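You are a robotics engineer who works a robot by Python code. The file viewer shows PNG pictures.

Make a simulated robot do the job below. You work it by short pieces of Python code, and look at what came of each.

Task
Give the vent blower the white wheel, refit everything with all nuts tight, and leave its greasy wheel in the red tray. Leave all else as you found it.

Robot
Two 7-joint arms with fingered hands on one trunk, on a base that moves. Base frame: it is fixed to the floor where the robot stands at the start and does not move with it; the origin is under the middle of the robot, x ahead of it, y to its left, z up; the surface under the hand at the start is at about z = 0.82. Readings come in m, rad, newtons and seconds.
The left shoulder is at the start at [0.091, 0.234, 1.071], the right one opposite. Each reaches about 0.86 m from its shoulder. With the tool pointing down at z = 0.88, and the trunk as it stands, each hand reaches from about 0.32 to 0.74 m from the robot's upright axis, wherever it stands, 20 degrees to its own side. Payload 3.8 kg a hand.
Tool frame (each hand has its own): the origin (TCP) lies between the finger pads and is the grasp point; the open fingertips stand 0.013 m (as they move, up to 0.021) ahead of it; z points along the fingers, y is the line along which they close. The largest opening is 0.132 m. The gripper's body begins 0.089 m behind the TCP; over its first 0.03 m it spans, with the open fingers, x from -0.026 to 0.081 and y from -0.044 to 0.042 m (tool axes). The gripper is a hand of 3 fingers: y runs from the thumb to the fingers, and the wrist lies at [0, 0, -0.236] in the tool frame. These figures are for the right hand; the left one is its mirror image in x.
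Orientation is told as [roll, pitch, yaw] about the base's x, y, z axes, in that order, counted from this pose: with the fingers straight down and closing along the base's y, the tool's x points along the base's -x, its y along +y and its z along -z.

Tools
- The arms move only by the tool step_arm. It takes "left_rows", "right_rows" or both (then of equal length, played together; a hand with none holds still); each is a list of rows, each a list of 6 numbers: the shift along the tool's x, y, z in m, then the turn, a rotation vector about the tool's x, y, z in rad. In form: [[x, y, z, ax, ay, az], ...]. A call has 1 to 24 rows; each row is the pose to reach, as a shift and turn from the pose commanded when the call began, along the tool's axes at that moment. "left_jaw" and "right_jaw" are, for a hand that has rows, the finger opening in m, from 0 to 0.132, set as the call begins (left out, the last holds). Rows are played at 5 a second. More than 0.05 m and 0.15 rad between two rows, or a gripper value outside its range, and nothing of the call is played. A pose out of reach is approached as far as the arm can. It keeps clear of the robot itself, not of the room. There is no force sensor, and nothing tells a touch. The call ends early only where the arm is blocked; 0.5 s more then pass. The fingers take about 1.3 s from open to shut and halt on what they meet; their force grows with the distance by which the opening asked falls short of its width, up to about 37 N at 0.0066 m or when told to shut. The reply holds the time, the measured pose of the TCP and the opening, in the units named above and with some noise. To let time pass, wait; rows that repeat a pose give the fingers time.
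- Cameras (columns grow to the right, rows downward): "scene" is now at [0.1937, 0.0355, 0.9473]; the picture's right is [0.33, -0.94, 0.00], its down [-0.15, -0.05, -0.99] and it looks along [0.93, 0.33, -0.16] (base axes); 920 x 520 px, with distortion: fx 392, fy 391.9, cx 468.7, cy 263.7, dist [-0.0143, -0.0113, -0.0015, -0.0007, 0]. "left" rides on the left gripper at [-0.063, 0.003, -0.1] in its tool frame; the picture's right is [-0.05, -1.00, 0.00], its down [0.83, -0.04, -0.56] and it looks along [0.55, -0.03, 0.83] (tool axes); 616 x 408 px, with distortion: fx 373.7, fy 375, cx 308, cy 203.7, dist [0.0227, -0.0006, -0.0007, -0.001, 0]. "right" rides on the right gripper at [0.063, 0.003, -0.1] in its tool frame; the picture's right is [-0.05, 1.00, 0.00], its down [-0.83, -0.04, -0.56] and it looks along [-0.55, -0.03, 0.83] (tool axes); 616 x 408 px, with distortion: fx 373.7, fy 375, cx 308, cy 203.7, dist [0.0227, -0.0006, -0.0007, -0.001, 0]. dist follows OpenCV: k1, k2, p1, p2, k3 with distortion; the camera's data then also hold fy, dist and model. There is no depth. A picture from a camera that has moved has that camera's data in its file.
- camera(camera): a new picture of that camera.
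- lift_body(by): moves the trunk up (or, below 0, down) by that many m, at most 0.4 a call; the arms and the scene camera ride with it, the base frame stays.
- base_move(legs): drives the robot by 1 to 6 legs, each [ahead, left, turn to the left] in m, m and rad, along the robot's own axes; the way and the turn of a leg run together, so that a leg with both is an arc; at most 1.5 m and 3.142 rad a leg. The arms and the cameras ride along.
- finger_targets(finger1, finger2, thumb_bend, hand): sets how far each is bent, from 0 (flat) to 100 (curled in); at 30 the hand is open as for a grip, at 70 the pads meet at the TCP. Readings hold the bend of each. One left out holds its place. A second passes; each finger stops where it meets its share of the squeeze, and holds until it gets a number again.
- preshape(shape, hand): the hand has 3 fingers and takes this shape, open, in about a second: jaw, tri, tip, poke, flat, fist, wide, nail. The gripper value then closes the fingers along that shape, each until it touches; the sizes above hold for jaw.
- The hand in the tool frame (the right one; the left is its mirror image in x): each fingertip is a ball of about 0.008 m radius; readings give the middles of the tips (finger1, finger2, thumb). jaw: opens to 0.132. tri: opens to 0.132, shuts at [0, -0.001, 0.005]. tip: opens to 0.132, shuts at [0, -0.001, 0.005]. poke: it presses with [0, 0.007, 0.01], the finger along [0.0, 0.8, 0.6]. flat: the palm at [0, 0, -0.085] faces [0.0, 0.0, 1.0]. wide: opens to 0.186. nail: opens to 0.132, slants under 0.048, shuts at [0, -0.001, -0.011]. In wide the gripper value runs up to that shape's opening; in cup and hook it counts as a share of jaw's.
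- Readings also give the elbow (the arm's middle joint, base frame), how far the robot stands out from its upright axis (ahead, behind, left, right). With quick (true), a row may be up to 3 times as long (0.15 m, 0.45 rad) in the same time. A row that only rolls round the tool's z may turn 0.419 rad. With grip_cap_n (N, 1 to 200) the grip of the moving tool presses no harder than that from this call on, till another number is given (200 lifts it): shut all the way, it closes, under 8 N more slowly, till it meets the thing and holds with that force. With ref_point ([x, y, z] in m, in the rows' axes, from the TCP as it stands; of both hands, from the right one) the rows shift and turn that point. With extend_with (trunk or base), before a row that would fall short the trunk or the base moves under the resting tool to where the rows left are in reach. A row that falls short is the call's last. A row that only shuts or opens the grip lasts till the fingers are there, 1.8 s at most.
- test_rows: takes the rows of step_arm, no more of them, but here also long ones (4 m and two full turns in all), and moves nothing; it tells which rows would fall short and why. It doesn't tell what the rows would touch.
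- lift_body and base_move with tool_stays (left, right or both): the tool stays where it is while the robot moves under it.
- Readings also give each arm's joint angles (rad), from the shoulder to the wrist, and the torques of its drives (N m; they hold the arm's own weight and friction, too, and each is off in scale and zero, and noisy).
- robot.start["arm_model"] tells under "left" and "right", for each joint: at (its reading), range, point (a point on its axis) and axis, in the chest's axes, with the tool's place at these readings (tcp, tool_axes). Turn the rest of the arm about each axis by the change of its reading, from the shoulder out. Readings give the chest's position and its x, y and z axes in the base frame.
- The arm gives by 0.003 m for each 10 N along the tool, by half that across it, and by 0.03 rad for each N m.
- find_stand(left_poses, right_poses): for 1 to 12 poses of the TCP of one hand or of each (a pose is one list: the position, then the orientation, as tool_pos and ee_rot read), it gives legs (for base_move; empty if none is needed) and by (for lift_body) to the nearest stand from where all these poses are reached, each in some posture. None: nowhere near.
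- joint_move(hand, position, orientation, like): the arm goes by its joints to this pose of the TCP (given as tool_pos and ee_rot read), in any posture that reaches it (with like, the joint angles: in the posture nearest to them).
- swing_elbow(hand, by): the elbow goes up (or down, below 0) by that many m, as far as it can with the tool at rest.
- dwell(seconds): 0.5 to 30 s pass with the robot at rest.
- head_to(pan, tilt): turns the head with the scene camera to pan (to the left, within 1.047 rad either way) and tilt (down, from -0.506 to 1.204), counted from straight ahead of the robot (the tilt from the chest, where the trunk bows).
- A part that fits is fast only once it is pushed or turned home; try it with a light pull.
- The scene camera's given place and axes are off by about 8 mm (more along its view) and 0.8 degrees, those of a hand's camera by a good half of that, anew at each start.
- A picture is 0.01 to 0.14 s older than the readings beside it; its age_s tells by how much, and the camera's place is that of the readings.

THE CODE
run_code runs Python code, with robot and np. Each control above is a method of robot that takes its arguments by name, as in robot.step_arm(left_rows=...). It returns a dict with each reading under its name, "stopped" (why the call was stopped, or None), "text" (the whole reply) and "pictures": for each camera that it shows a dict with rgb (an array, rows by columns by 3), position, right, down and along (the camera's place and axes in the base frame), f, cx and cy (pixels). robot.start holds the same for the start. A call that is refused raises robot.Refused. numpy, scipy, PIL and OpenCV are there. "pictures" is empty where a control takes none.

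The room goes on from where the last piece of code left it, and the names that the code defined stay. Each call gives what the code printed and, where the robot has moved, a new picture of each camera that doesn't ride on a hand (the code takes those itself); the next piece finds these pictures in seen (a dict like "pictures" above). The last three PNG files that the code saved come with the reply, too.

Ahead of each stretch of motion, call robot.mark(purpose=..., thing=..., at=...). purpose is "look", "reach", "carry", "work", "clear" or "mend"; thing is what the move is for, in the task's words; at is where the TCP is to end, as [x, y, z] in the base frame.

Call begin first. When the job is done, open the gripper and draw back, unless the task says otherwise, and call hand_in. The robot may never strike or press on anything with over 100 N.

Request:
begin()

```text
The code runs in /workdir/runs/start0.
clock: 0.0
left_tool_pos: [0.3617, 0.3157, 1.0781]
left_ee_rot: [-0.002, -0.002, 0.002]
left_finger_gap: 0.132
left_shape: jaw
left_bend: [30.0, 30.0, 30.0]
left_fingertips: [[-0.0117, 0.0742, 0.0047], [0.0113, 0.0738, 0.0052], [-0.0006, -0.075, 0.0043]]
left_joint angles: [2.068, 1.737, -0.84, 2.047, -0.97, 2.011, -0.578]
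left_joint torques: [8.06, 1.88, 6.65, -3.77, -0.05, 0.02, -0.02]
left_elbow: [0.1974, 0.5218, 1.1717]
right_tool_pos: [0.4386, -0.0278, 1.107]
right_ee_rot: [0.0, 0.002, -0.003]
right_finger_gap: 0.132
right_shape: jaw
right_bend: [30.0, 30.0, 30.0]
right_fingertips: [[0.0116, 0.0741, 0.0054], [-0.012, 0.0739, 0.0051], [0.0002, -0.0749, 0.0038]]
right_joint angles: [2.361, 0.777, -0.99, 1.55, 1.972, -2.011, -0.113]
right_joint torques: [15.26, 2.46, 6.16, -1.91, 0.1, 0.21, -0.16]
right_elbow: [0.3815, -0.2862, 1.2069]
trunk travel left (down, up): [-0.365, 0.117]
robot x, y, heading: [0.0038, -0.0012, -0.005]
stands out: [0.482, 0.28, 0.59, 0.358]
chest position: [0.0436, 0.0006, 1.0632]
chest axes: [[0.8847, 0.0, -0.4662], [0.0, 1.0, 0.0], [0.4662, 0.0, 0.8847]]
head pan, tilt: [0.339, 0.164]
at 0 s; pictures: scene
```

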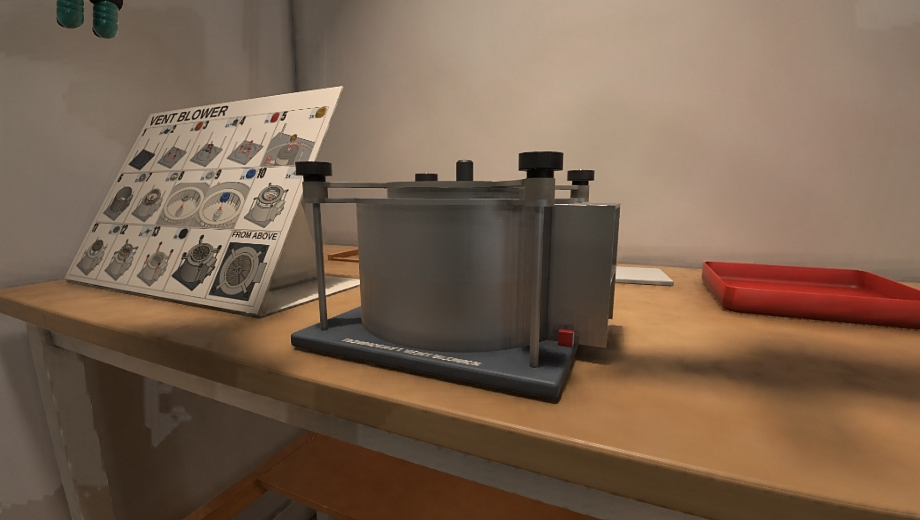

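```python
from PIL import Image
import json
print(robot.start.keys())
def save(p,name,scale=1,crop=None):
    im=Image.fromarray(p['rgb'])
    if crop: im=im.crop(crop)
    if scale!=1: im=im.resize((int(im.width*scale),int(im.height*scale)),Image.LANCZOS)
    im.save(name)
P={}
for c in ['scene','left','right']:
    r=robot.camera(camera=c)
    p=r['pictures'][c]; P[c]=p
    print(c,{k:v for k,v in p.items() if k!='rgb'})
save(P['scene'],'sheet.png',4,(50,70,360,330))
save(P['left'],'l.png',2)
save(P['right'],'r.png',2)
print(robot.start['arm_model'])
print([m for m in dir(robot) if not m.startswith('_')])
```

```text
dict_keys(['stopped', 'text', 'clock', 'left_tool_pos', 'left_ee_rot', 'left_finger_gap', 'left_shape', 'left_bend', 'left_fingertips', 'left_joint angles', 'left_joint torques', 'left_elbow', 'right_tool_pos', 'right_ee_rot', 'right_finger_gap', 'right_shape', 'right_bend', 'right_fingertips', 'right_joint angles', 'right_joint torques', 'right_elbow', 'trunk travel left (down, up)', 'robot x, y, heading', 'stands out', 'chest position', 'chest axes', 'head pan, tilt', 'pictures', 'arm_model'])
scene {'position': array([0.1937, 0.0355, 0.9473]), 'right': array([ 0.3329, -0.943 ,  0.    ]), 'down': array([-0.1542, -0.0544, -0.9865]), 'along': array([ 0.9303,  0.3284, -0.1635]), 'f': 392.0, 'cx': 468.7, 'cy': 263.7, 'fy': 391.9, 'dist': array([-0.0143, -0.0113, -0.0015, -0.0007,  0.    ]), 'model': 'radial', 'age_s': 0.024}
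left {'position': array([0.4232, 0.3202, 1.1783]), 'right': array([ 0.054 , -0.9985,  0.0026]), 'down': array([-0.8306, -0.0435,  0.5552]), 'along': array([-0.5543, -0.0321, -0.8317]), 'f': 373.7, 'cx': 308.0, 'cy': 203.7, 'fy': 375.0, 'dist': array([ 0.0227, -0.0006, -0.0007, -0.001 ,  0.    ]), 'model': 'radial', 'age_s': 0.033}
right {'position': array([ 0.3761, -0.0238,  1.2071]), 'right': array([ 5.400e-02,  9.986e-01, -2.000e-04]), 'down': array([ 0.8302, -0.0448,  0.5557]), 'along': array([ 0.5549, -0.0302, -0.8314]), 'f': 373.7, 'cx': 308.0, 'cy': 203.7, 'fy': 375.0, 'dist': array([ 0.0227, -0.0006, -0.0007, -0.001 ,  0.    ]), 'model': 'radial', 'age_s': 0.035}
{'left': {'at': [2.06839, 1.73713, -0.83933, 2.04727, -0.9697, 2.00992, -0.57718], 'range': [[-1.15192, 2.96706], [-0.40143, 2.56563], [-2.56563, 2.56563], [0.03491, 2.51327], [-2.86234, 2.86234], [-2.00713, 2.00713], [-3.00197, 3.00197]], 'point': [[0.02, 0.1739, 0.0], [0.0379, 0.234, 0.0288], [0.0493, 0.3238, 0.063], [0.0854, 0.5222, 0.1685], [0.1157, 0.4695, 0.2475], [0.1641, 0.3164, 0.3707], [0.1898, 0.3163, 0.3221]], 'axis': [[0.0, -0.9553, -0.2955], [-0.4773, -0.2597, 0.8395], [-0.1171, -0.928, -0.3537], [0.9369, 0.0148, -0.3492], [-0.2389, 0.7565, -0.6088], [0.7403, 0.5477, 0.39], [-0.4672, 0.0019, 0.8841]], 'slides': [False, False, False, False, False, False, False], 'tcp': [0.2745, 0.3159, 0.1618], 'tool_axes': [[-0.8841, -0.0024, -0.4672], [-0.0012, 1.0, -0.0028], [0.4672, -0.0019, -0.8841]]}, 'right': {'at': [2.36108, 0.7772, -0.99013, 1.54985, 1.97222, -2.00992, -0.11345], 'range': [[-1.15192, 2.96706], [-0.40143, 2.56563], [-2.56563, 2.56563], [0.03491, 2.51327], [-2.86234, 2.86234], [-2.00713, 2.00713], [-3.00197, 3.00197]], 'point': [[0.02, -0.1739, 0.0], [0.0344, -0.2326, 0.0333], [0.0948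, -0.257, 0.1048], [0.2323, -0.2872, 0.2836], [0.2408, -0.2096, 0.3457], [0.2192, -0.0278, 0.4318], [0.2448, -0.0277, 0.3831]], 'axis': [[0.0, -0.9553, 0.2955], [0.7106, -0.2079, -0.6722], [0.625, -0.2523, 0.7387], [-0.7714, -0.3446, 0.535], [-0.1064, 0.8988, 0.4254], [0.8789, -0.115, 0.4629], [0.4661, 0.0008, -0.8848]], 'slides': [False, False, False, False, False, False, False], 'tcp': [0.3294, -0.0276, 0.2227], 'tool_axes': [[-0.8848, 0.0019, -0.4661], [0.0013, 1.0, 0.0016], [0.4661, 0.0008, -0.8848]]}}
['Refused', 'start']
at 0 s; pictures: sheet.png, l.png, r.png
```

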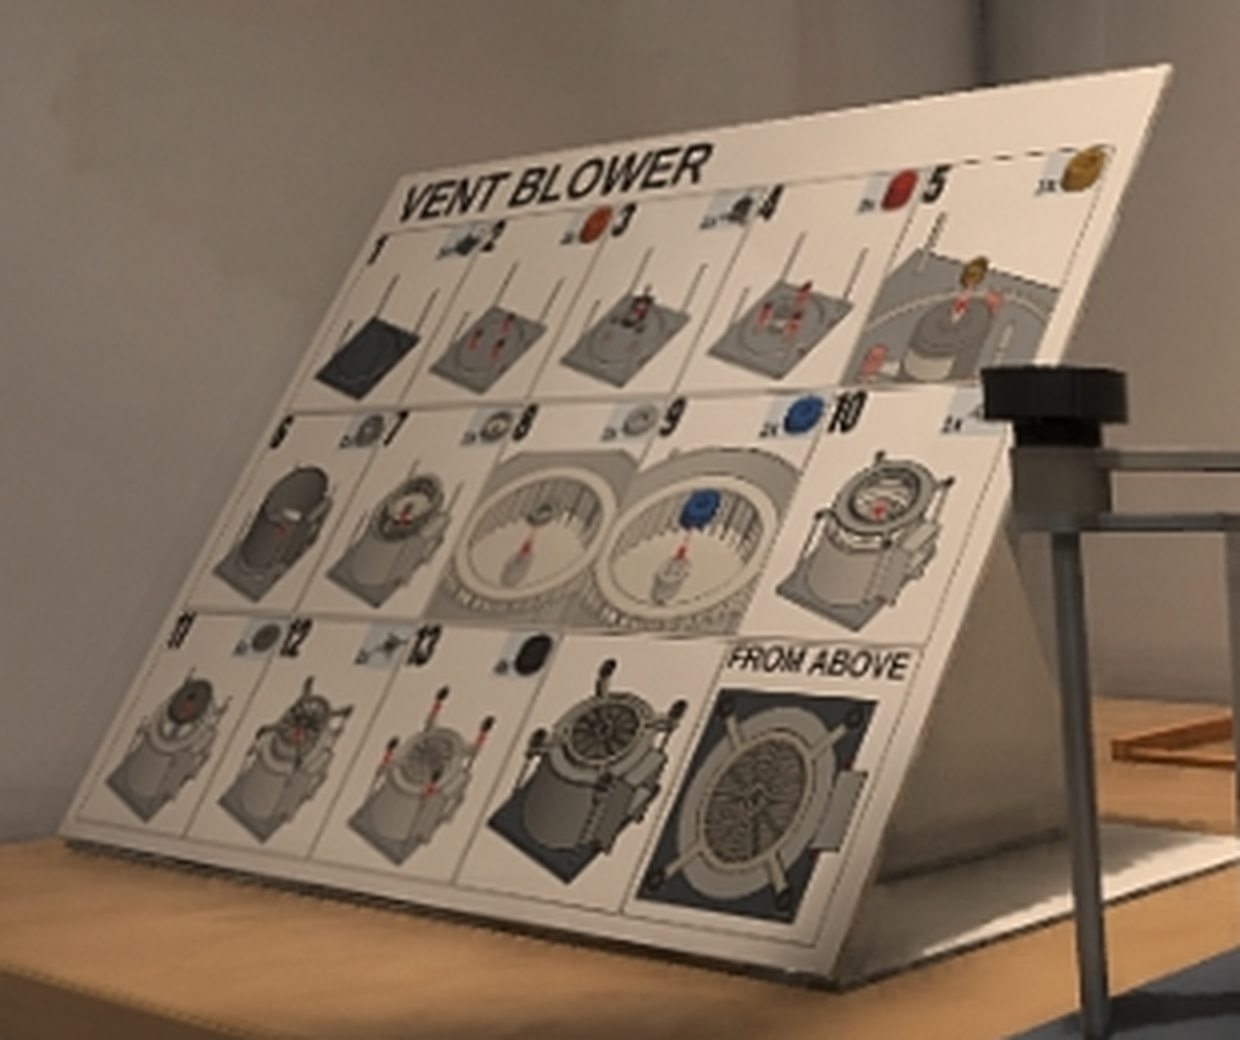

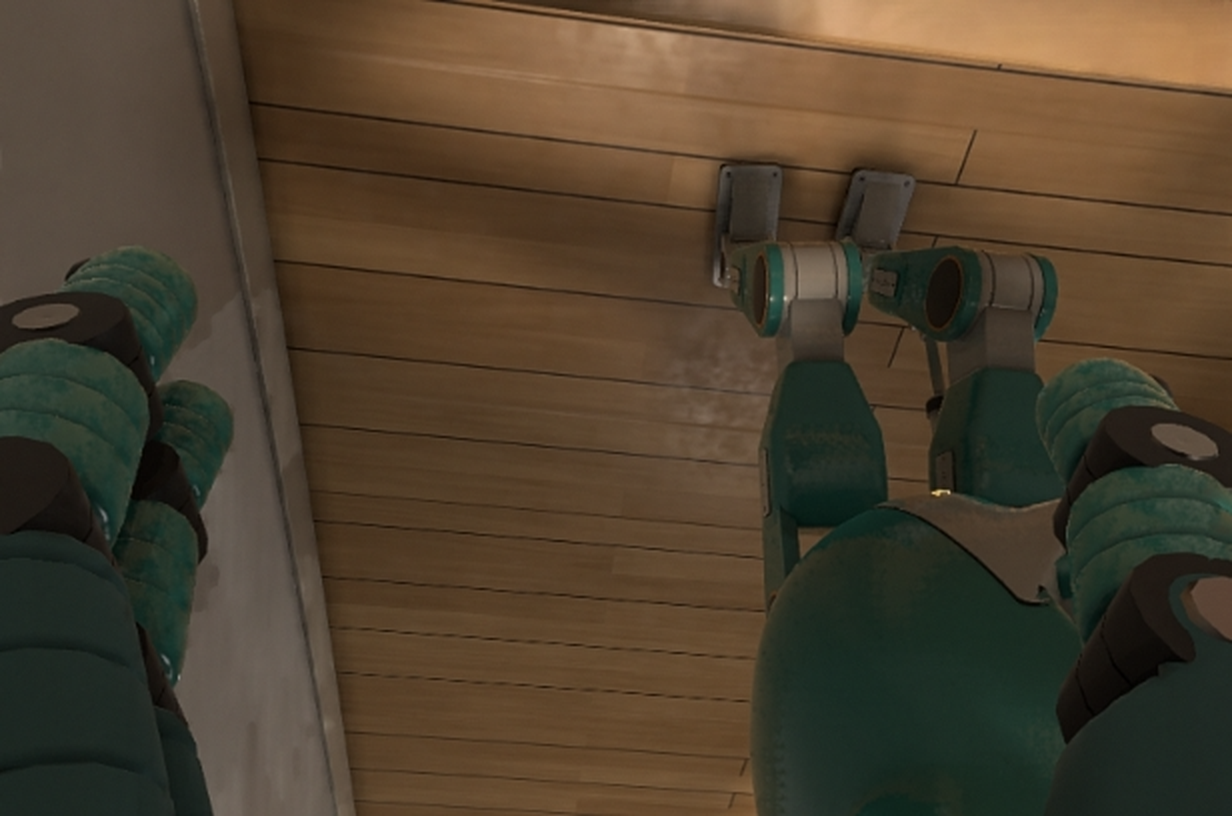

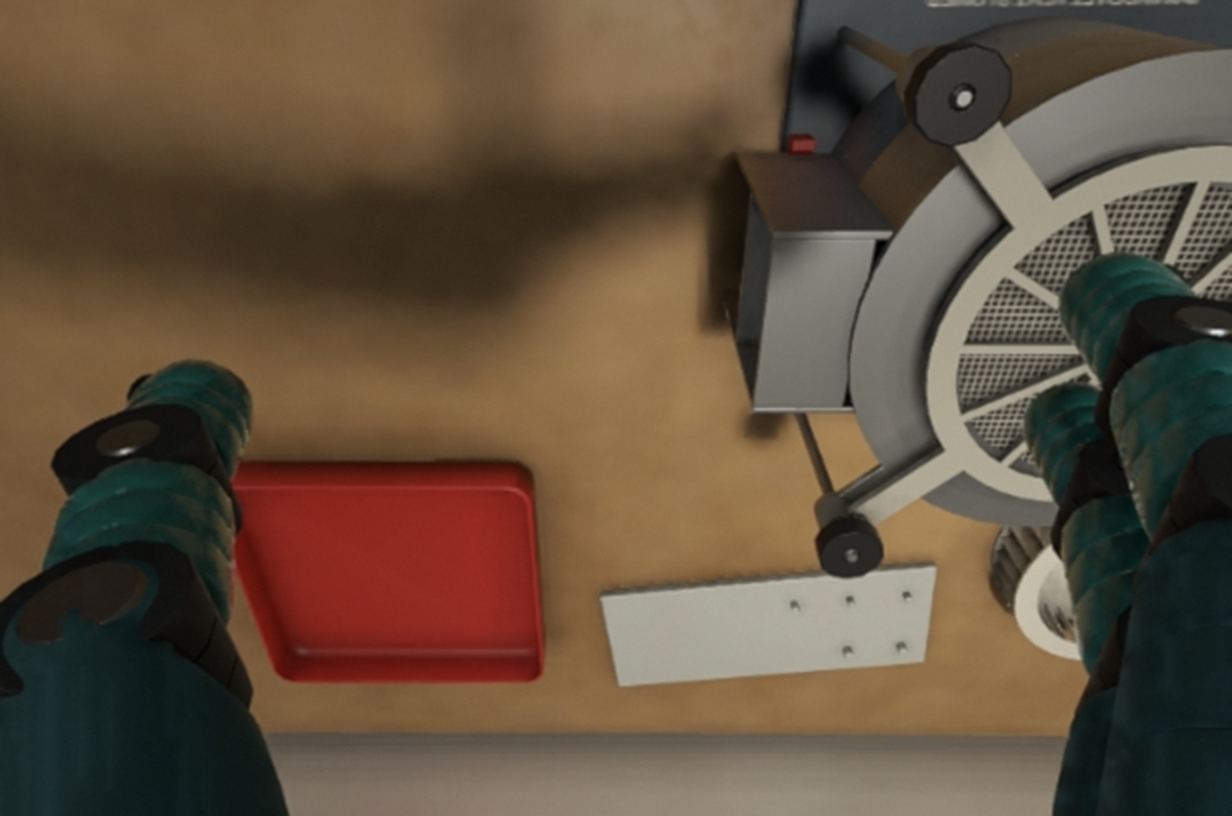

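```python
import cv2
from scipy.spatial.transform import Rotation as Rot
def avgpic(c,n=6):
    ps=[robot.camera(camera=c)['pictures'][c] for _ in range(n)]
    p=dict(ps[-1]); p['rgb']=np.mean([q['rgb'].astype(float) for q in ps],0).round().astype(np.uint8)
    for k in ['position','right','down','along']:
        p[k]=np.mean([q[k] for q in ps],0)
    return p
def K(p): return np.array([[p['f'],0,p['cx']],[0,p['fy'],p['cy']],[0,0,1.]])
def Rc(p): return np.array([p['right'],p['down'],p['along']]).T
def ray(p,u,v):
    x=cv2.undistortPoints(np.array([[[u,v]]],float),K(p),np.array(p['dist'],float))[0,0]
    d=Rc(p)@np.array([x[0],x[1],1.]); return np.array(p['position']),d/np.linalg.norm(d)
def onz(p,u,v,z):
    o,d=ray(p,u,v); return o+d*(z-o[2])/d[2]
def proj(p,X):
    X=np.atleast_2d(np.array(X,float)); Xc=(X-p['position'])@Rc(p)
    uv,_=cv2.projectPoints(Xc,np.zeros(3),np.zeros(3),K(p),np.array(p['dist'],float)); return uv[:,0,:]
def tri(obs):
    A=np.zeros((3,3));b=np.zeros(3);R=[]
    for p,u,v in obs:
        o,d=ray(p,u,v);M=np.eye(3)-np.outer(d,d);A+=M;b+=M@o;R.append((o,M))
    X=np.linalg.solve(A,b); return X,[float(np.linalg.norm(M@(X-o))) for o,M in R]
S0=avgpic('scene',8); R0=avgpic('right',8)
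src=np.float32([[150,113],[342.5,86],[258,315],[65,278]])
W,H=1500,1100
M=cv2.getPerspectiveTransform(src,np.float32([[0,0],[W,0],[W,H],[0,H]]))
Image.fromarray(cv2.warpPerspective(S0['rgb'],M,(W,H),flags=cv2.INTER_LANCZOS4)).save('sheet.png')
save(S0,'blower.png',3.5,(280,130,680,420))
```

```text
at 0 s; pictures: sheet.png, blower.png
```

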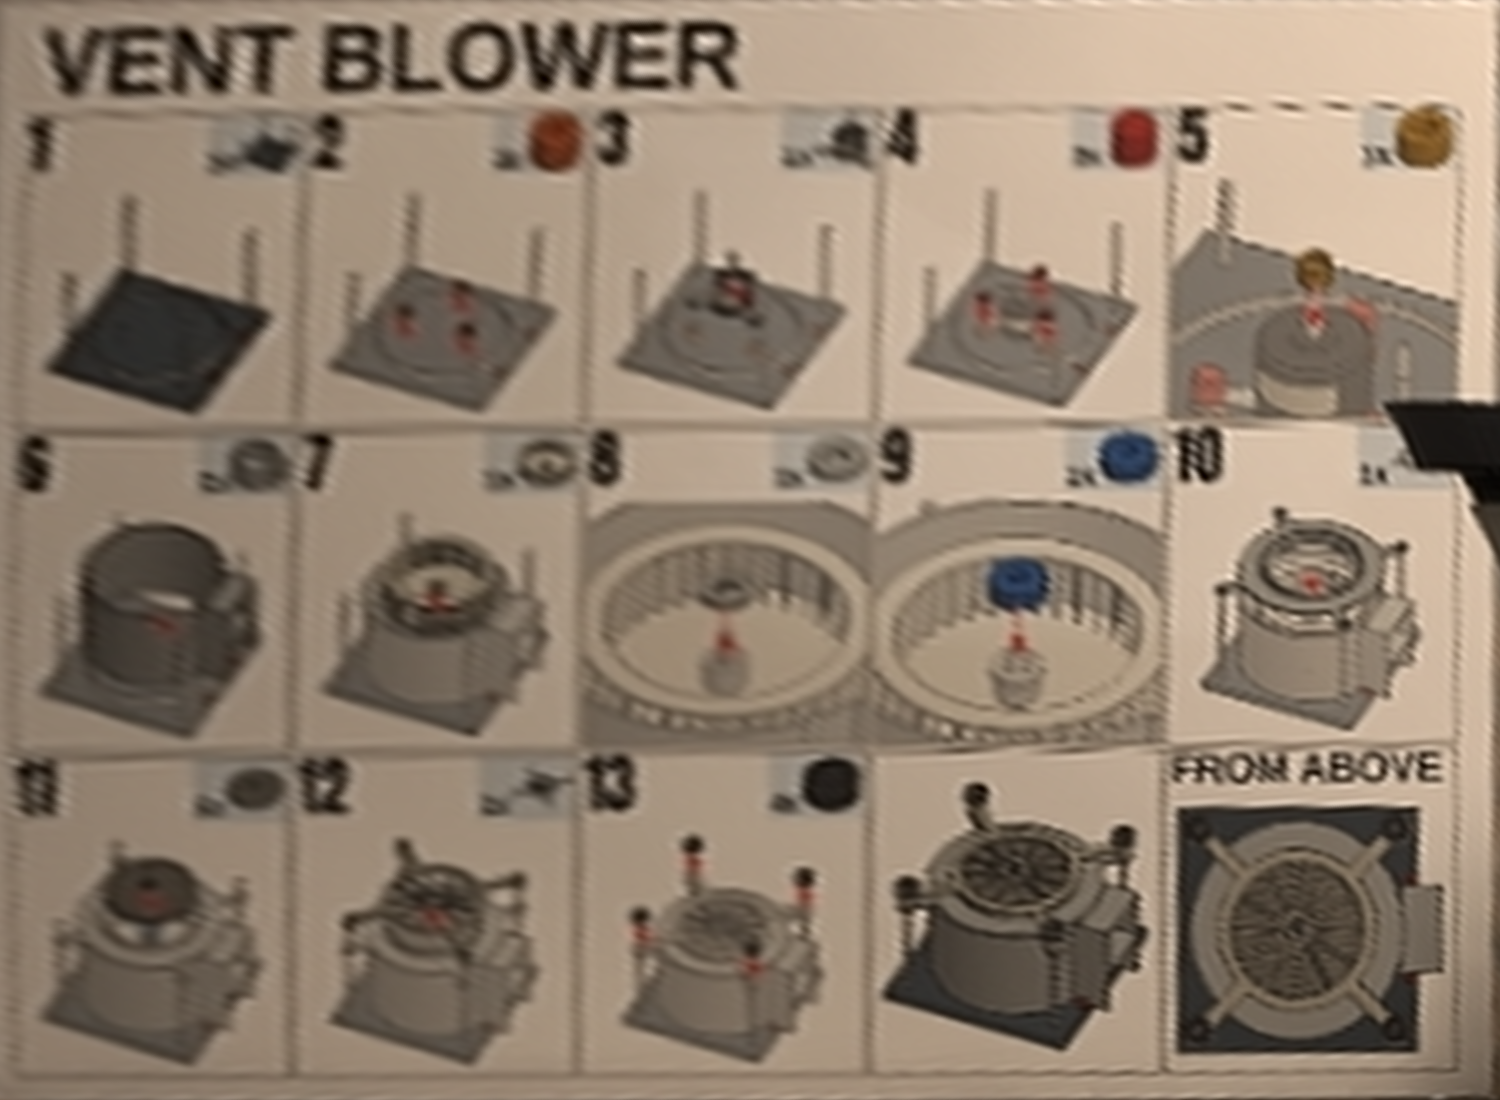

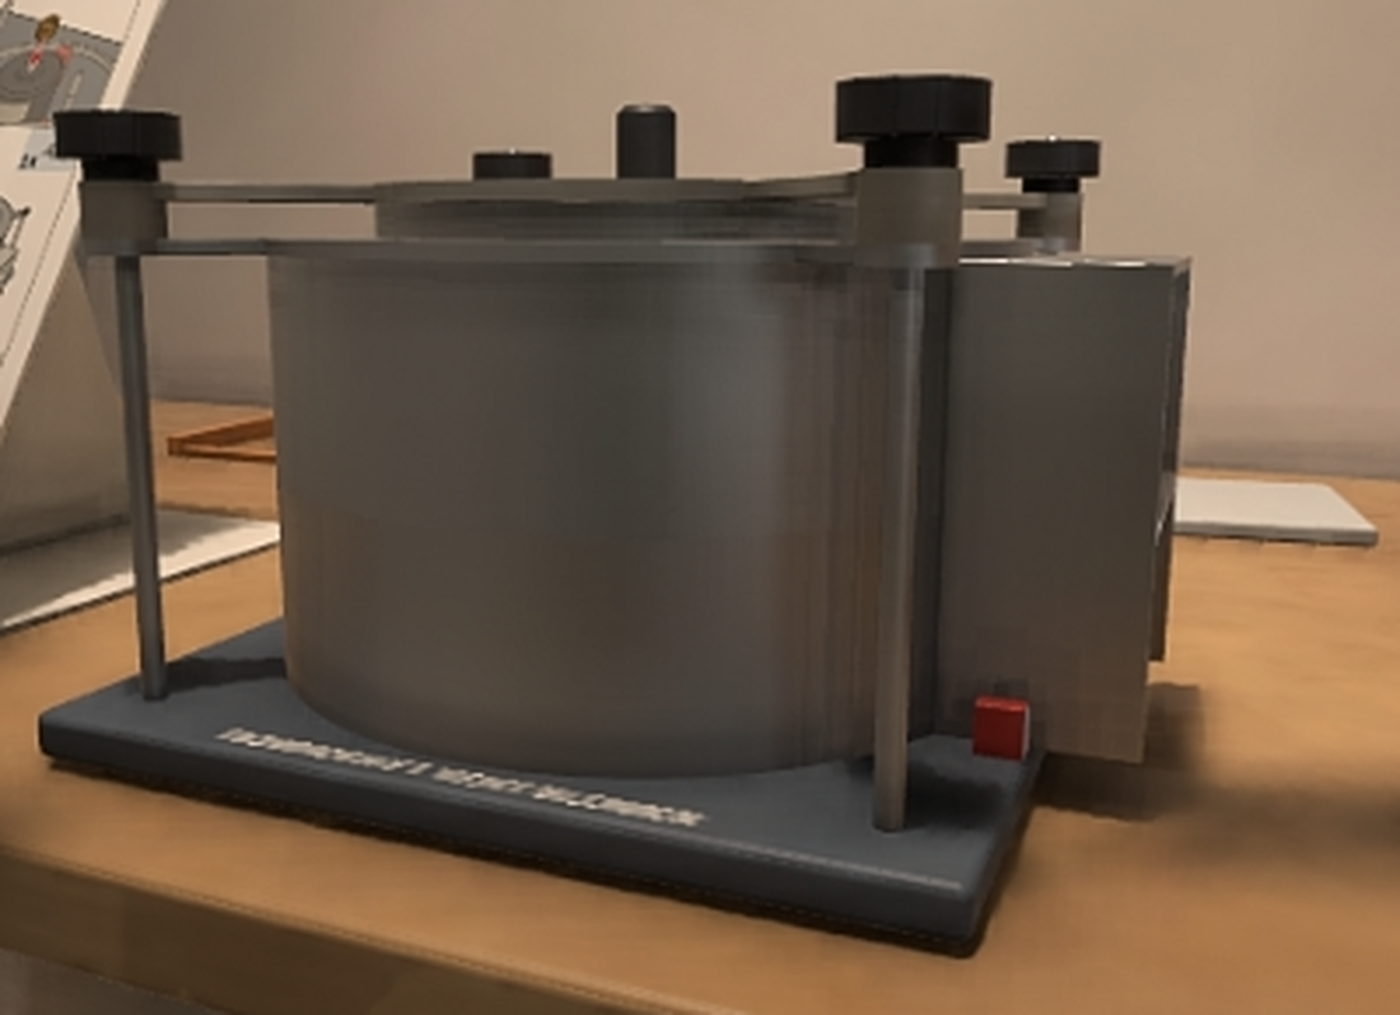

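```python
print('near right',tri([(S0,541,151.5),(R0,482,48.5)]))
print('far right',tri([(S0,581,169.5),(R0,426,278)]))
print('stud foot NR',tri([(S0,534,366),(R0,422,17)]))
print('plate corner',tri([(S0,673,281),(R0,300.5,297.5)]))
for n,(u,v) in dict(tray1=(265,231),tray2=(272,340),tray3=(138,340),pl1=(300,297),pl2=(467,283),pl3=(461,331),pl4=(310,343),pin1=(397,302),pin2=(425,300),pin3=(453,297),pin4=(424,325),pin5=(450,323),wall=(300,367)).items():
    print(n,onz(R0,u,v,0.825).round(3))
for n,(u,v) in dict(b1=(292,348),b2=(557,403),edge1=(0,290),edge2=(920,515),edge3=(500,432),back=(800,270),sheet1=(66,281),sheet2=(259,317)).items():
    print(n,onz(S0,u,v,0.82).round(3))
print(robot.start['text'])
```

```text
near right (array([0.4286906 , 0.07444814, 0.97448679]), [0.0004624212977380858, 0.0004624212977380232])
far right (array([0.61128944, 0.06377829, 0.97646534]), [0.0005120810662918762, 0.0005120810662918173])
stud foot NR (array([0.42932377, 0.0739966 , 0.84206491]), [0.0005437433616192087, 0.0005437433616192085])
plate corner (array([ 0.78497725, -0.05600244,  0.83534334]), [0.0007532519094798477, 0.0007532519094798184])
tray1 [ 0.67  -0.095  0.825]
tray2 [ 0.892 -0.11   0.825]
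tray3 [ 0.879 -0.325  0.825]
pl1 [ 0.795 -0.058  0.825]
pl2 [0.779 0.181 0.825]
pl3 [0.885 0.191 0.825]
pl4 [ 0.903 -0.049  0.825]
pin1 [0.813 0.085 0.825]
pin2 [0.811 0.126 0.825]
pin3 [0.807 0.166 0.825]
pin4 [0.868 0.131 0.825]
pin5 [0.865 0.171 0.825]
wall [ 0.968 -0.07   0.825]
b1 [0.446 0.287 0.82 ]
b2 [0.428 0.059 0.82 ]
edge1 [0.464 0.851 0.82 ]
edge2 [ 0.378 -0.097  0.82 ]
edge3 [0.386 0.085 0.82 ]
back [ 1.049 -0.306  0.82 ]
sheet1 [0.54  0.837 0.82 ]
sheet2 [0.505 0.388 0.82 ]
clock: 0.0
left_tool_pos: [0.3617, 0.3157, 1.0781]
left_ee_rot: [-0.002, -0.002, 0.002]
left_finger_gap: 0.132
left_shape: jaw
left_bend: [30.0, 30.0, 30.0]
left_fingertips: [[-0.0117, 0.0742, 0.0047], [0.0113, 0.0738, 0.0052], [-0.0006, -0.075, 0.0043]]
left_joint angles: [2.068, 1.737, -0.84, 2.047, -0.97, 2.011, -0.578]
left_joint torques: [8.06, 1.88, 6.65, -3.77, -0.05, 0.02, -0.02]
left_elbow: [0.1974, 0.5218, 1.1717]
right_tool_pos: [0.4386, -0.0278, 1.107]
right_ee_rot: [0.0, 0.002, -0.003]
right_finger_gap: 0.132
right_shape: jaw
right_bend: [30.0, 30.0, 30.0]
right_fingertips: [[0.0116, 0.0741, 0.0054], [-0.012, 0.0739, 0.0051], [0.0002, -0.0749, 0.0038]]
right_joint angles: [2.361, 0.777, -0.99, 1.55, 1.972, -2.011, -0.113]
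right_joint torques: [15.26, 2.46, 6.16, -1.91, 0.1, 0.21, -0.16]
right_elbow: [0.3815, -0.2862, 1.2069]
trunk travel left (down, up): [-0.365, 0.117]
robot x, y, heading: [0.0038, -0.0012, -0.005]
stands out: [0.482, 0.28, 0.59, 0.358]
chest position: [0.0436, 0.0006, 1.0632]
chest axes: [[0.8847, 0.0, -0.4662], [0.0, 1.0, 0.0], [0.4662, 0.0, 0.8847]]
head pan, tilt: [0.339, 0.164]
at 0 s; pictures: none, as the robot has not moved
```

```python
import time
nuts=[(0.429,0.074),(0.611,0.064),(0.439,0.256),(0.621,0.246)]
def fs(**k):
    r=robot.find_stand(**k); print(r['text'][:600]); return r
r=fs(right_poses=[[x,y,0.97,0,0,0] for x,y in nuts])
print(r.keys())
r=fs(right_poses=[[x,y,1.03,0,0,0] for x,y in nuts]+[[0.525,0.16,1.08,0,0,0],[0.525,0.16,0.9,0,0,0]])
r=fs(right_poses=[[x,y,0.97,0,0,0] for x,y in nuts]+[[0.81,0.085,0.85,0,0,0],[0.865,0.17,0.85,0,0,0]])
r=fs(right_poses=[[x,y,0.97,0,0,0] for x,y in nuts]+[[0.77,-0.2,0.88,0,0,0]],left_poses=[[0.8,0.3,0.88,0,0,0],[0.525,0.16,1.08,0,0,0]])
r=fs(right_poses=[[0.77,-0.2,0.88,0,0,0]])
r=fs(left_poses=[[0.8,0.3,0.88,0,0,0]])
r=fs(left_poses=[[x,y,0.97,0,0,0] for x,y in nuts])
save(R0,'r.png',5,(280,220,616,380))
```

```text
legs: [[0.15, 0.225, 0.0]]
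by: 0.0
dict_keys(['stopped', 'text', 'legs', 'by', 'pictures'])
legs: [[0.15, 0.225, 0.0]]
by: 0.0
legs: [[0.15, 0.225, 0.0], [0.0, 0.0, 0.524]]
by: -0.1
legs: [[0.225, 0.3, 0.0], [0.0, 0.0, -0.262]]
by: 0.0
legs: [[0.225, 0.0, 0.0]]
by: 0.0
legs: [[0.225, 0.0, 0.0]]
by: 0.0
legs: [[0.075, 0.0, 0.0]]
by: 0.0
at 0 s; pictures: scene, r.png
```

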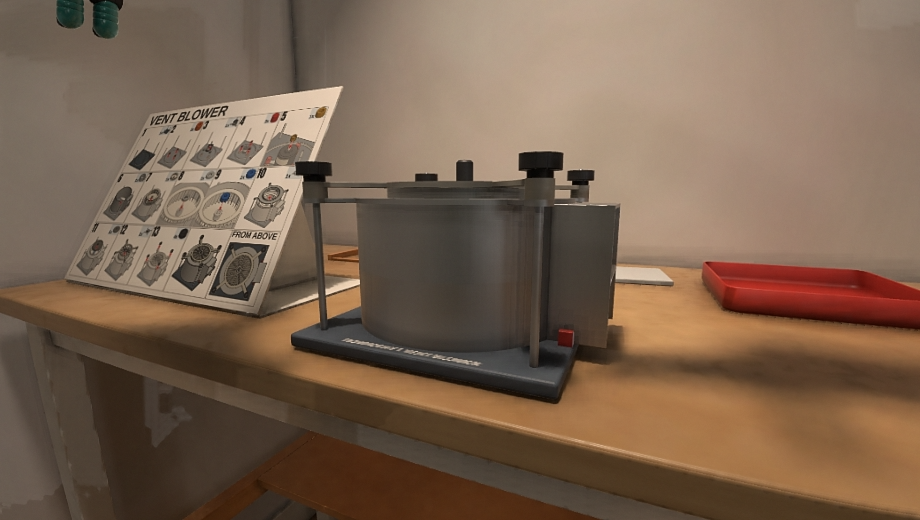

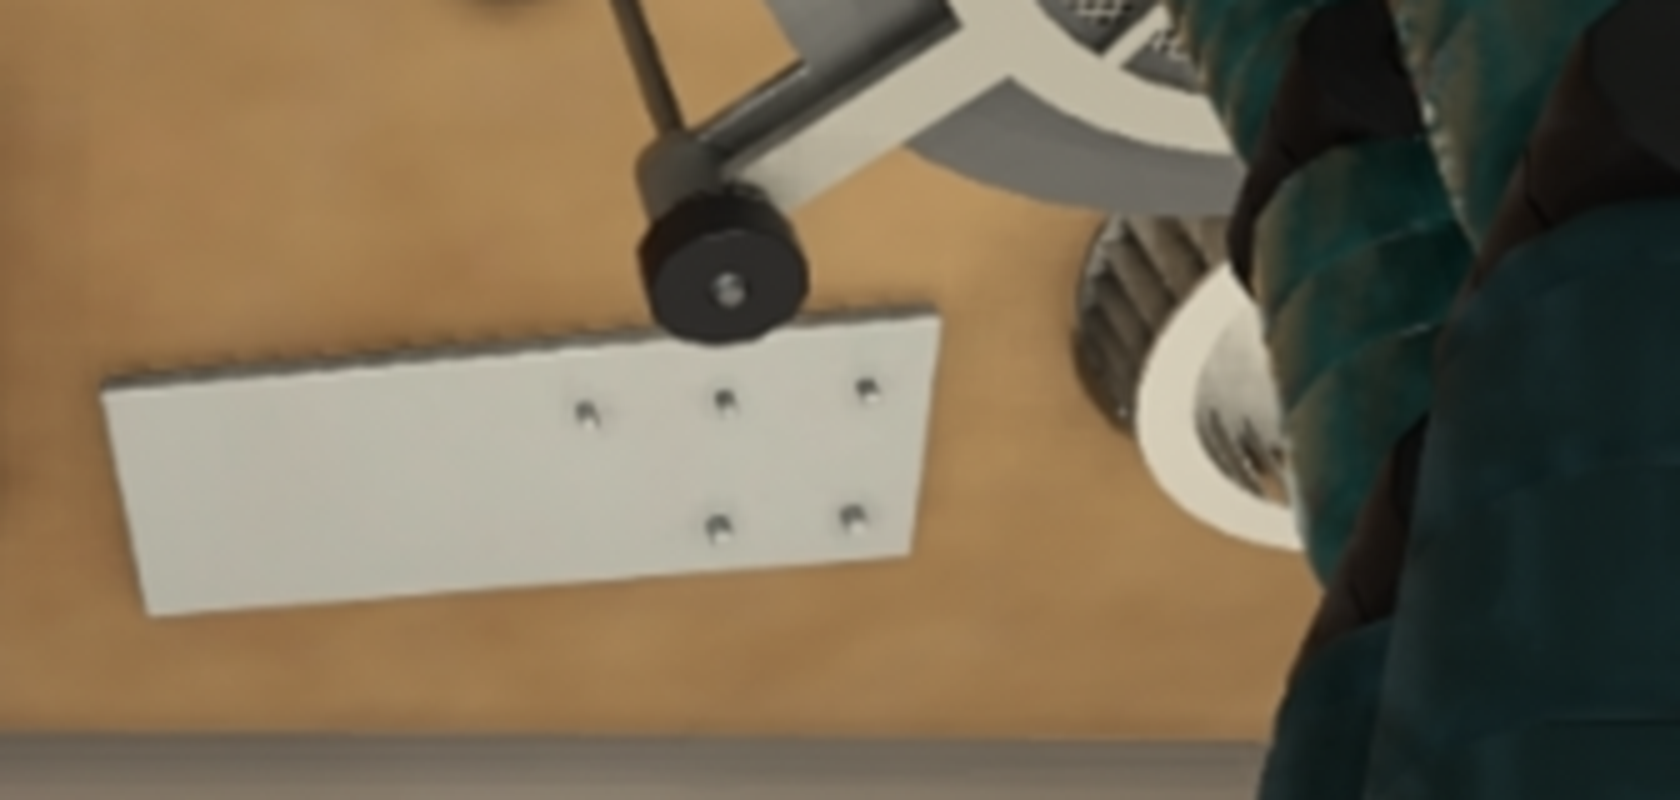

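```python
from scipy.optimize import least_squares
AM=robot.start['arm_model']
def fk(h,q,chest=None,full=False):
    m=AM[h]; R=np.eye(3); t=np.zeros(3); pts=[];axs=[]
    for i in range(7):
        a=np.array(m['axis'][i]);a=a/np.linalg.norm(a);p=np.array(m['point'][i])
        pts.append(R@p+t);axs.append(R@a)
        Ri=Rot.from_rotvec(a*(q[i]-m['at'][i])).as_matrix()
        t=R@(p-Ri@p)+t; R=R@Ri
    P=R@np.array(m['tcp'])+t; T=R@np.array(m['tool_axes']).T
    if chest is not None:
        cp,ca=chest; C=np.array(ca).T
        P=C@P+cp; T=C@T; pts=[C@x+cp for x in pts]; axs=[C@x for x in axs]
    return (P,T,pts,axs) if full else (P,T)
R_DOWN=np.diag([-1.,1,-1])
def rpy2R(rpy): return Rot.from_euler('xyz',rpy).as_matrix()@R_DOWN
def R2rpy(R): return Rot.from_matrix(R@R_DOWN.T).as_euler('xyz')
ch0=(np.array(robot.start['chest position']),robot.start['chest axes'])
for h in ['left','right']:
    P,T,pts,axs=fk(h,robot.start[h+'_joint angles'],ch0,True); print(P,R2rpy(T)); print(np.round(pts,3)); print(np.round(axs,2))
def ik(h,P,T,chest,q0,zonly=False,iters=60):
    lo,hi=np.array(AM[h]['range']).T; q=np.clip(np.array(q0,float),lo,hi)
    for it in range(iters):
        p,t,pts,axs=fk(h,q,chest,True)
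        ep=P-p
        if zonly: er=np.cross(t[:,2],T[:,2])
        else: er=Rot.from_matrix(T@t.T).as_rotvec()
        e=np.r_[ep,0.3*er]
        if np.linalg.norm(e)<2e-4: break
        J=np.array([np.r_[np.cross(axs[i],p-pts[i]),0.3*axs[i]] for i in range(7)]).T
        if zonly: J[3:]= (np.eye(3)-np.outer(t[:,2],t[:,2]))@J[3:]
        free=np.ones(7,bool)
        for k in range(3):
            Jf=J*free; dq=Jf.T@np.linalg.solve(Jf@Jf.T+1e-4*np.eye(6),e)
            bad=((q<=lo+1e-6)&(dq<0))|((q>=hi-1e-6)&(dq>0))
            if not bad.any(): break
            free&=~bad
        dq*=min(1,0.3/max(1e-9,np.abs(dq).max())); q=np.clip(q+dq,lo,hi)
    return q,np.linalg.norm(e)
def reachmap(h,z,chest):
    print(h,'z',z,' cols y=',np.round(np.arange(0.5,-0.51,-0.05),2))
    for x in np.arange(0.75,0.14,-0.05):
        s=''
        for y in np.arange(0.5,-0.51,-0.05):
            q,e=ik(h,np.array([x,y,z]),R_DOWN,chest,robot.start[h+'_joint angles'],True,30)
            s+=('#' if e<1e-3 else '.')+('|' if abs(y)<1e-6 else ' ')
        print('%.2f'%x,s)
t0=time.time()
for z in [0.85,0.97,1.08]: reachmap('right',z,ch0)
print(time.time()-t0)
```

```text
[0.36183251 0.31680566 1.07814279] [-0.00079677  0.00022307  0.00204278]
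[[0.061 0.174 1.054]
 [0.091 0.235 1.071]
 [0.117 0.324 1.096]
 [0.198 0.523 1.172]
 [0.261 0.47  1.228]
 [0.362 0.317 1.314]
 [0.362 0.317 1.259]]
[[-0.14 -0.96 -0.26]
 [-0.03 -0.26  0.97]
 [-0.27 -0.93 -0.26]
 [ 0.67  0.02 -0.75]
 [-0.5   0.76 -0.43]
 [ 0.84  0.55 -0.  ]
 [ 0.    0.    1.  ]]
[ 0.43879277 -0.02718608  1.1066199 ] [-3.13493615e-04  9.35727346e-05 -2.10527953e-03]
[[ 0.061 -0.173  1.054]
 [ 0.09  -0.232  1.077]
 [ 0.176 -0.256  1.112]
 [ 0.381 -0.287  1.206]
 [ 0.418 -0.209  1.257]
 [ 0.439 -0.027  1.343]
 [ 0.439 -0.027  1.288]]
[[ 0.14 -0.96  0.26]
 [ 0.32 -0.21 -0.93]
 [ 0.9  -0.25  0.36]
 [-0.43 -0.34  0.83]
 [ 0.1   0.9   0.43]
 [ 0.99 -0.11 -0.  ]
 [-0.   -0.   -1.  ]]
right z 0.85  cols y= [ 0.5   0.45  0.4   0.35  0.3   0.25  0.2   0.15  0.1   0.05  0.   -0.05
 -0.1  -0.15 -0.2  -0.25 -0.3  -0.35 -0.4  -0.45 -0.5 ]
0.75 . . . . . . . . . . .|. . . . . . . . . . 
0.70 . . . . . . . . . . .|. # # # # # # . . . 
0.65 . . . . . . . . . . #|# # # # # # # # # # 
0.60 . . . . . . . . # # #|# # # # # # # # # # 
0.55 . . . . . . . # # # #|# # # # # # # # # # 
0.50 . . . . . . # # # # #|# # # # # # # # # # 
0.45 . . . . . # # # # # #|# # # # # # # # # # 
0.40 . . . . # # # # # # #|# # # # # # # # # # 
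0.35 . . . . # # # # # # #|# # # # # # # # # # 
0.30 . . . . # # # # # # #|# # . . . # # # # # 
0.25 . . . . # # # # # # #|. . . . . . . . # # 
0.20 . . . . # # # # # # #|. . . . . . . . . . 
0.15 . . . . # # # # # # .|. . . . . . . . . . 
right z 0.97  cols y= [ 0.5   0.45  0.4   0.35  0.3   0.25  0.2   0.15  0.1   0.05  0.   -0.05
 -0.1  -0.15 -0.2  -0.25 -0.3  -0.35 -0.4  -0.45 -0.5 ]
0.75 . . . . . . . . . . .|. . . . . . . . . . 
0.70 . . . . . . . . . . .|. . . . . . . . . . 
0.65 . . . . . . . . . . #|# # # # # # # # # . 
0.60 . . . . . . . . # # #|# # # # # # # # # # 
0.55 . . . . . . . # # # #|# # # # # # # # # # 
0.50 . . . . . . # # # # #|# # # # # # # # # # 
0.45 . . . . . # # # # # #|# # # # # # # # # # 
0.40 . . . . . # # # # # #|# # # # # # # # # # 
0.35 . . . . # # # # # # #|# # # # # # # # # # 
0.30 . . . . # # # # # # #|# # # # # # # # # # 
0.25 . . . # # # # # # # #|# # . . . . . # # # 
0.20 . . . # # # # # # # #|# . . . . . . . . . 
0.15 . . . # # # # # # # #|. . . . . . . . . . 
right z 1.08  cols y= [ 0.5   0.45  0.4   0.35  0.3   0.25  0.2   0.15  0.1   0.05  0.   -0.05
 -0.1  -0.15 -0.2  -0.25 -0.3  -0.35 -0.4  -0.45 -0.5 ]
0.75 . . . . . . . . . . .|. . . . . . . . . . 
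0.70 . . . . . . . . . . .|. . . . . . . . . . 
0.65 . . . . . . . . . . .|. # # # # # # . . . 
0.60 . . . . . . . . . . #|# # # # # # # # # . 
0.55 . . . . . . . . # # #|# # # # # # # # # # 
0.50 . . . . . . . # # # #|# # # # # # # # # # 
0.45 . . . . . . # # # # #|# # # # # # # # # # 
0.40 . . . . . # # # # # #|# # # # # # # # . # 
0.35 . . . . . # # # # # #|# # # # # # # # # # 
0.30 . . . . # # # # # # #|# # # # # # # # # # 
0.25 . . . . # # # # # # #|# # # # # # # # # # 
0.20 . . . . # # # # # # #|# # # # # # # # # . 
0.15 . . . . # # # # # # #|# # # # . # # . . . 
12.202881574630737
at 0 s; pictures: none, as the robot has not moved
```

```python
L0=avgpic('left',4)
print('foot tips',onz(L0,375,82,0.03),onz(L0,442,86,0.03))
robot.mark(purpose='look',thing='vent blower',at=[0.44,-0.03,1.22])
r=robot.lift_body(by=0.115)
print(r['text'])
S1=avgpic('scene',4);R1=avgpic('right',4);L1=avgpic('left',4)
save(R1,'r.png',2);save(L1,'l.png',2)
```

```text
foot tips [0.10963088 0.09683308 0.03      ] [ 0.10791541 -0.10873034  0.03      ]
clock: 2.0
left_tool_pos: [0.3647, 0.3164, 1.1915]
left_ee_rot: [-0.001, 0.003, 0.002]
left_finger_gap: 0.132
left_shape: jaw
left_bend: [30.0, 30.0, 30.0]
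left_fingertips: [[-0.0117, 0.0742, 0.0047], [0.0113, 0.0738, 0.0052], [-0.0006, -0.075, 0.0043]]
left_joint angles: [1.63, 1.494, -0.822, 1.873, -1.127, 2.007, -0.667]
left_joint torques: [11.51, 3.94, 7.99, -2.29, 0.02, 0.16, 0.05]
left_elbow: [0.1755, 0.5061, 1.292]
right_tool_pos: [0.4424, -0.0274, 1.2196]
right_ee_rot: [0.002, 0.003, -0.002]
right_finger_gap: 0.132
right_shape: jaw
right_bend: [30.0, 30.0, 30.0]
right_fingertips: [[0.0116, 0.0741, 0.0054], [-0.012, 0.0739, 0.0051], [0.0002, -0.0749, 0.0038]]
right_joint angles: [1.984, 0.628, -0.984, 1.314, 1.843, -2.007, -0.335]
right_joint torques: [16.0, 3.95, 6.43, -0.63, 0.2, 0.11, -0.01]
right_elbow: [0.324, -0.268, 1.3221]
trunk travel left (down, up): [-0.48, 0.002]
robot x, y, heading: [0.0039, -0.0012, -0.005]
stands out: [0.489, 0.28, 0.575, 0.343]
chest position: [-0.0128, -0.0001, 1.1824]
chest axes: [[0.991, -0.0001, -0.134], [0.0001, 1.0, -0.0001], [0.134, 0.0001, 0.991]]
head pan, tilt: [0.339, 0.164]
at 2 s; pictures: scene, r.png, l.png
```

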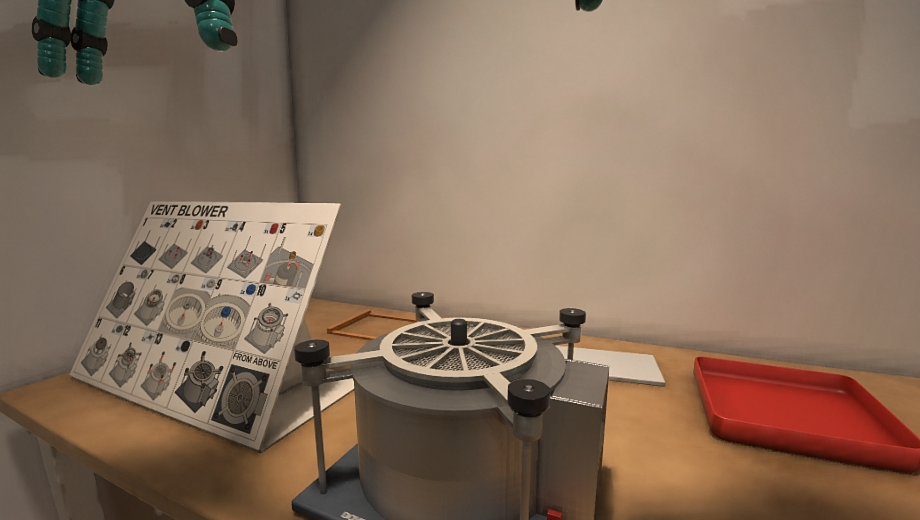

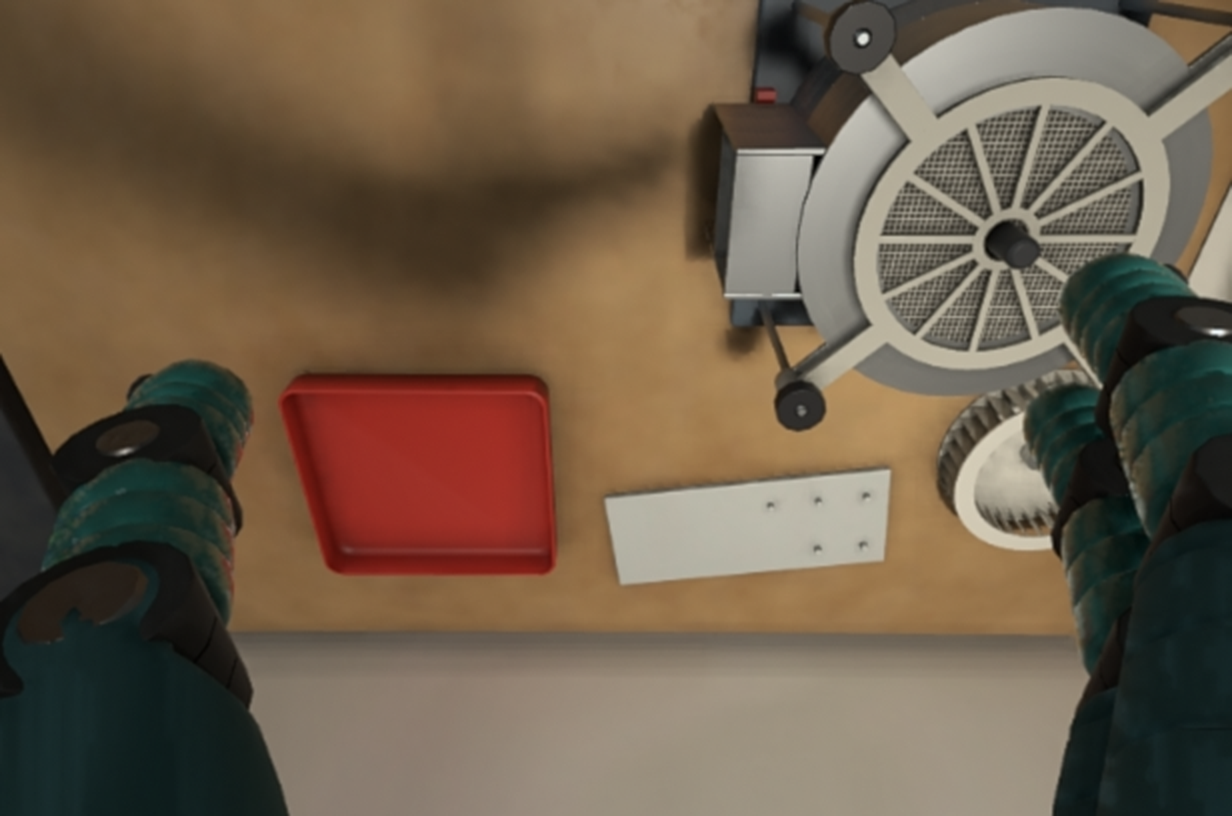

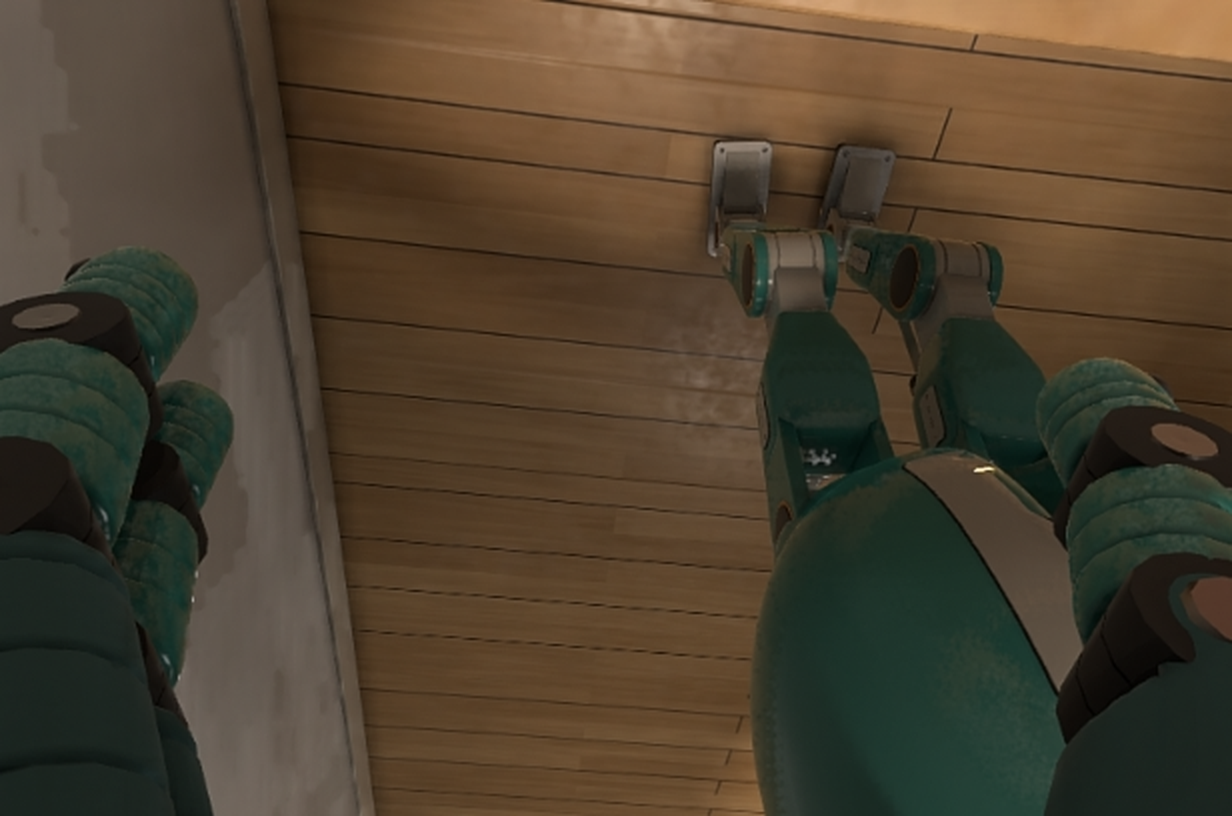

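```python
ch1=(np.array(r['chest position']),r['chest axes'])
print({k:S1[k] for k in ['position','along']},R1['position'])
save(S1,'s.png',4,(280,280,680,520))
save(R1,'r.png',4.5,(340,0,616,300))
for z in [0.85,0.97,1.08]: reachmap('right',z,ch1)
```

```text
{'position': array([0.2104, 0.0356, 1.096 ]), 'along': array([ 0.93  ,  0.3283, -0.1652])} [ 0.3802 -0.0239  1.3199]
right z 0.85  cols y= [ 0.5   0.45  0.4   0.35  0.3   0.25  0.2   0.15  0.1   0.05  0.   -0.05
 -0.1  -0.15 -0.2  -0.25 -0.3  -0.35 -0.4  -0.45 -0.5 ]
0.75 . . . . . . . . . . .|. . . . . . . . . . 
0.70 . . . . . . . . . . .|. . . . . . . . . . 
0.65 . . . . . . . . . . .|. . . . . . . . . . 
0.60 . . . . . . . . . . .|# # # # # # # # # . 
0.55 . . . . . . . . . # #|# # # # # # # # # # 
0.50 . . . . . . . # # # #|# # # # # # # # # # 
0.45 . . . . . . # # # # #|# # # # # # # # # # 
0.40 . . . . . . # # # # #|# # # # # # # # # # 
0.35 . . . . . # # # # # #|# # # # # # # # # # 
0.30 . . . . . # # # # # #|# # # # # # # # # # 
0.25 . . . . . # # # # # #|# # # # # # # # # # 
0.20 . . . . . # # # # # #|# . . . . . . # # # 
0.15 . . . . . # # # # # #|# . . . . . . # # # 
right z 0.97  cols y= [ 0.5   0.45  0.4   0.35  0.3   0.25  0.2   0.15  0.1   0.05  0.   -0.05
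 -0.1  -0.15 -0.2  -0.25 -0.3  -0.35 -0.4  -0.45 -0.5 ]
0.75 . . . . . . . . . . .|. . . . . . . . . . 
0.70 . . . . . . . . . . .|. . . . . . . . . . 
0.65 . . . . . . . . . . .|. . . # # # . . . . 
0.60 . . . . . . . . . . #|# # # # # # # # # . 
0.55 . . . . . . . . # # #|# # # # # # # # # # 
0.50 . . . . . . . # # # #|# # # # # # # # # # 
0.45 . . . . . . # # # # #|# # # # # # # # # # 
0.40 . . . . . # # # # # #|# # # # # # # # # # 
0.35 . . . . . # # # # # #|# # # # # # # # # # 
0.30 . . . . # # # # # # #|# # # # # # # # # # 
0.25 . . . . # # # # # # #|# # . . . . # # # # 
0.20 . . . . # # # # # # #|# . . . . . . # # # 
0.15 . . . . # # # # # # #|. . . . . . . . # # 
right z 1.08  cols y= [ 0.5   0.45  0.4   0.35  0.3   0.25  0.2   0.15  0.1   0.05  0.   -0.05
 -0.1  -0.15 -0.2  -0.25 -0.3  -0.35 -0.4  -0.45 -0.5 ]
0.75 . . . . . . . . . . .|. . . . . . . . . . 
0.70 . . . . . . . . . . .|. . . . . . . . . . 
0.65 . . . . . . . . . . .|. . . . . . . . . . 
0.60 . . . . . . . . . . .|# # # # # # # # # . 
0.55 . . . . . . . . . # #|# # # # # # # # # # 
0.50 . . . . . . . # # # #|# # # # # # # # # # 
0.45 . . . . . . # # # # #|# # # # # # # # # # 
0.40 . . . . . # # # # # #|# # # # # # # # # # 
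0.35 . . . . . # # # # # #|# # # # # # # # # # 
0.30 . . . . # # # # # # #|# # # # # # # # # # 
0.25 . . . . # # # # # # #|# # # # # # # # # # 
0.20 . . . . # # # # # # #|# # . . . # . # # # 
0.15 . . . . # # # # # # #|# . . . . . . . # #
at 2 s; pictures: s.png, r.png
```

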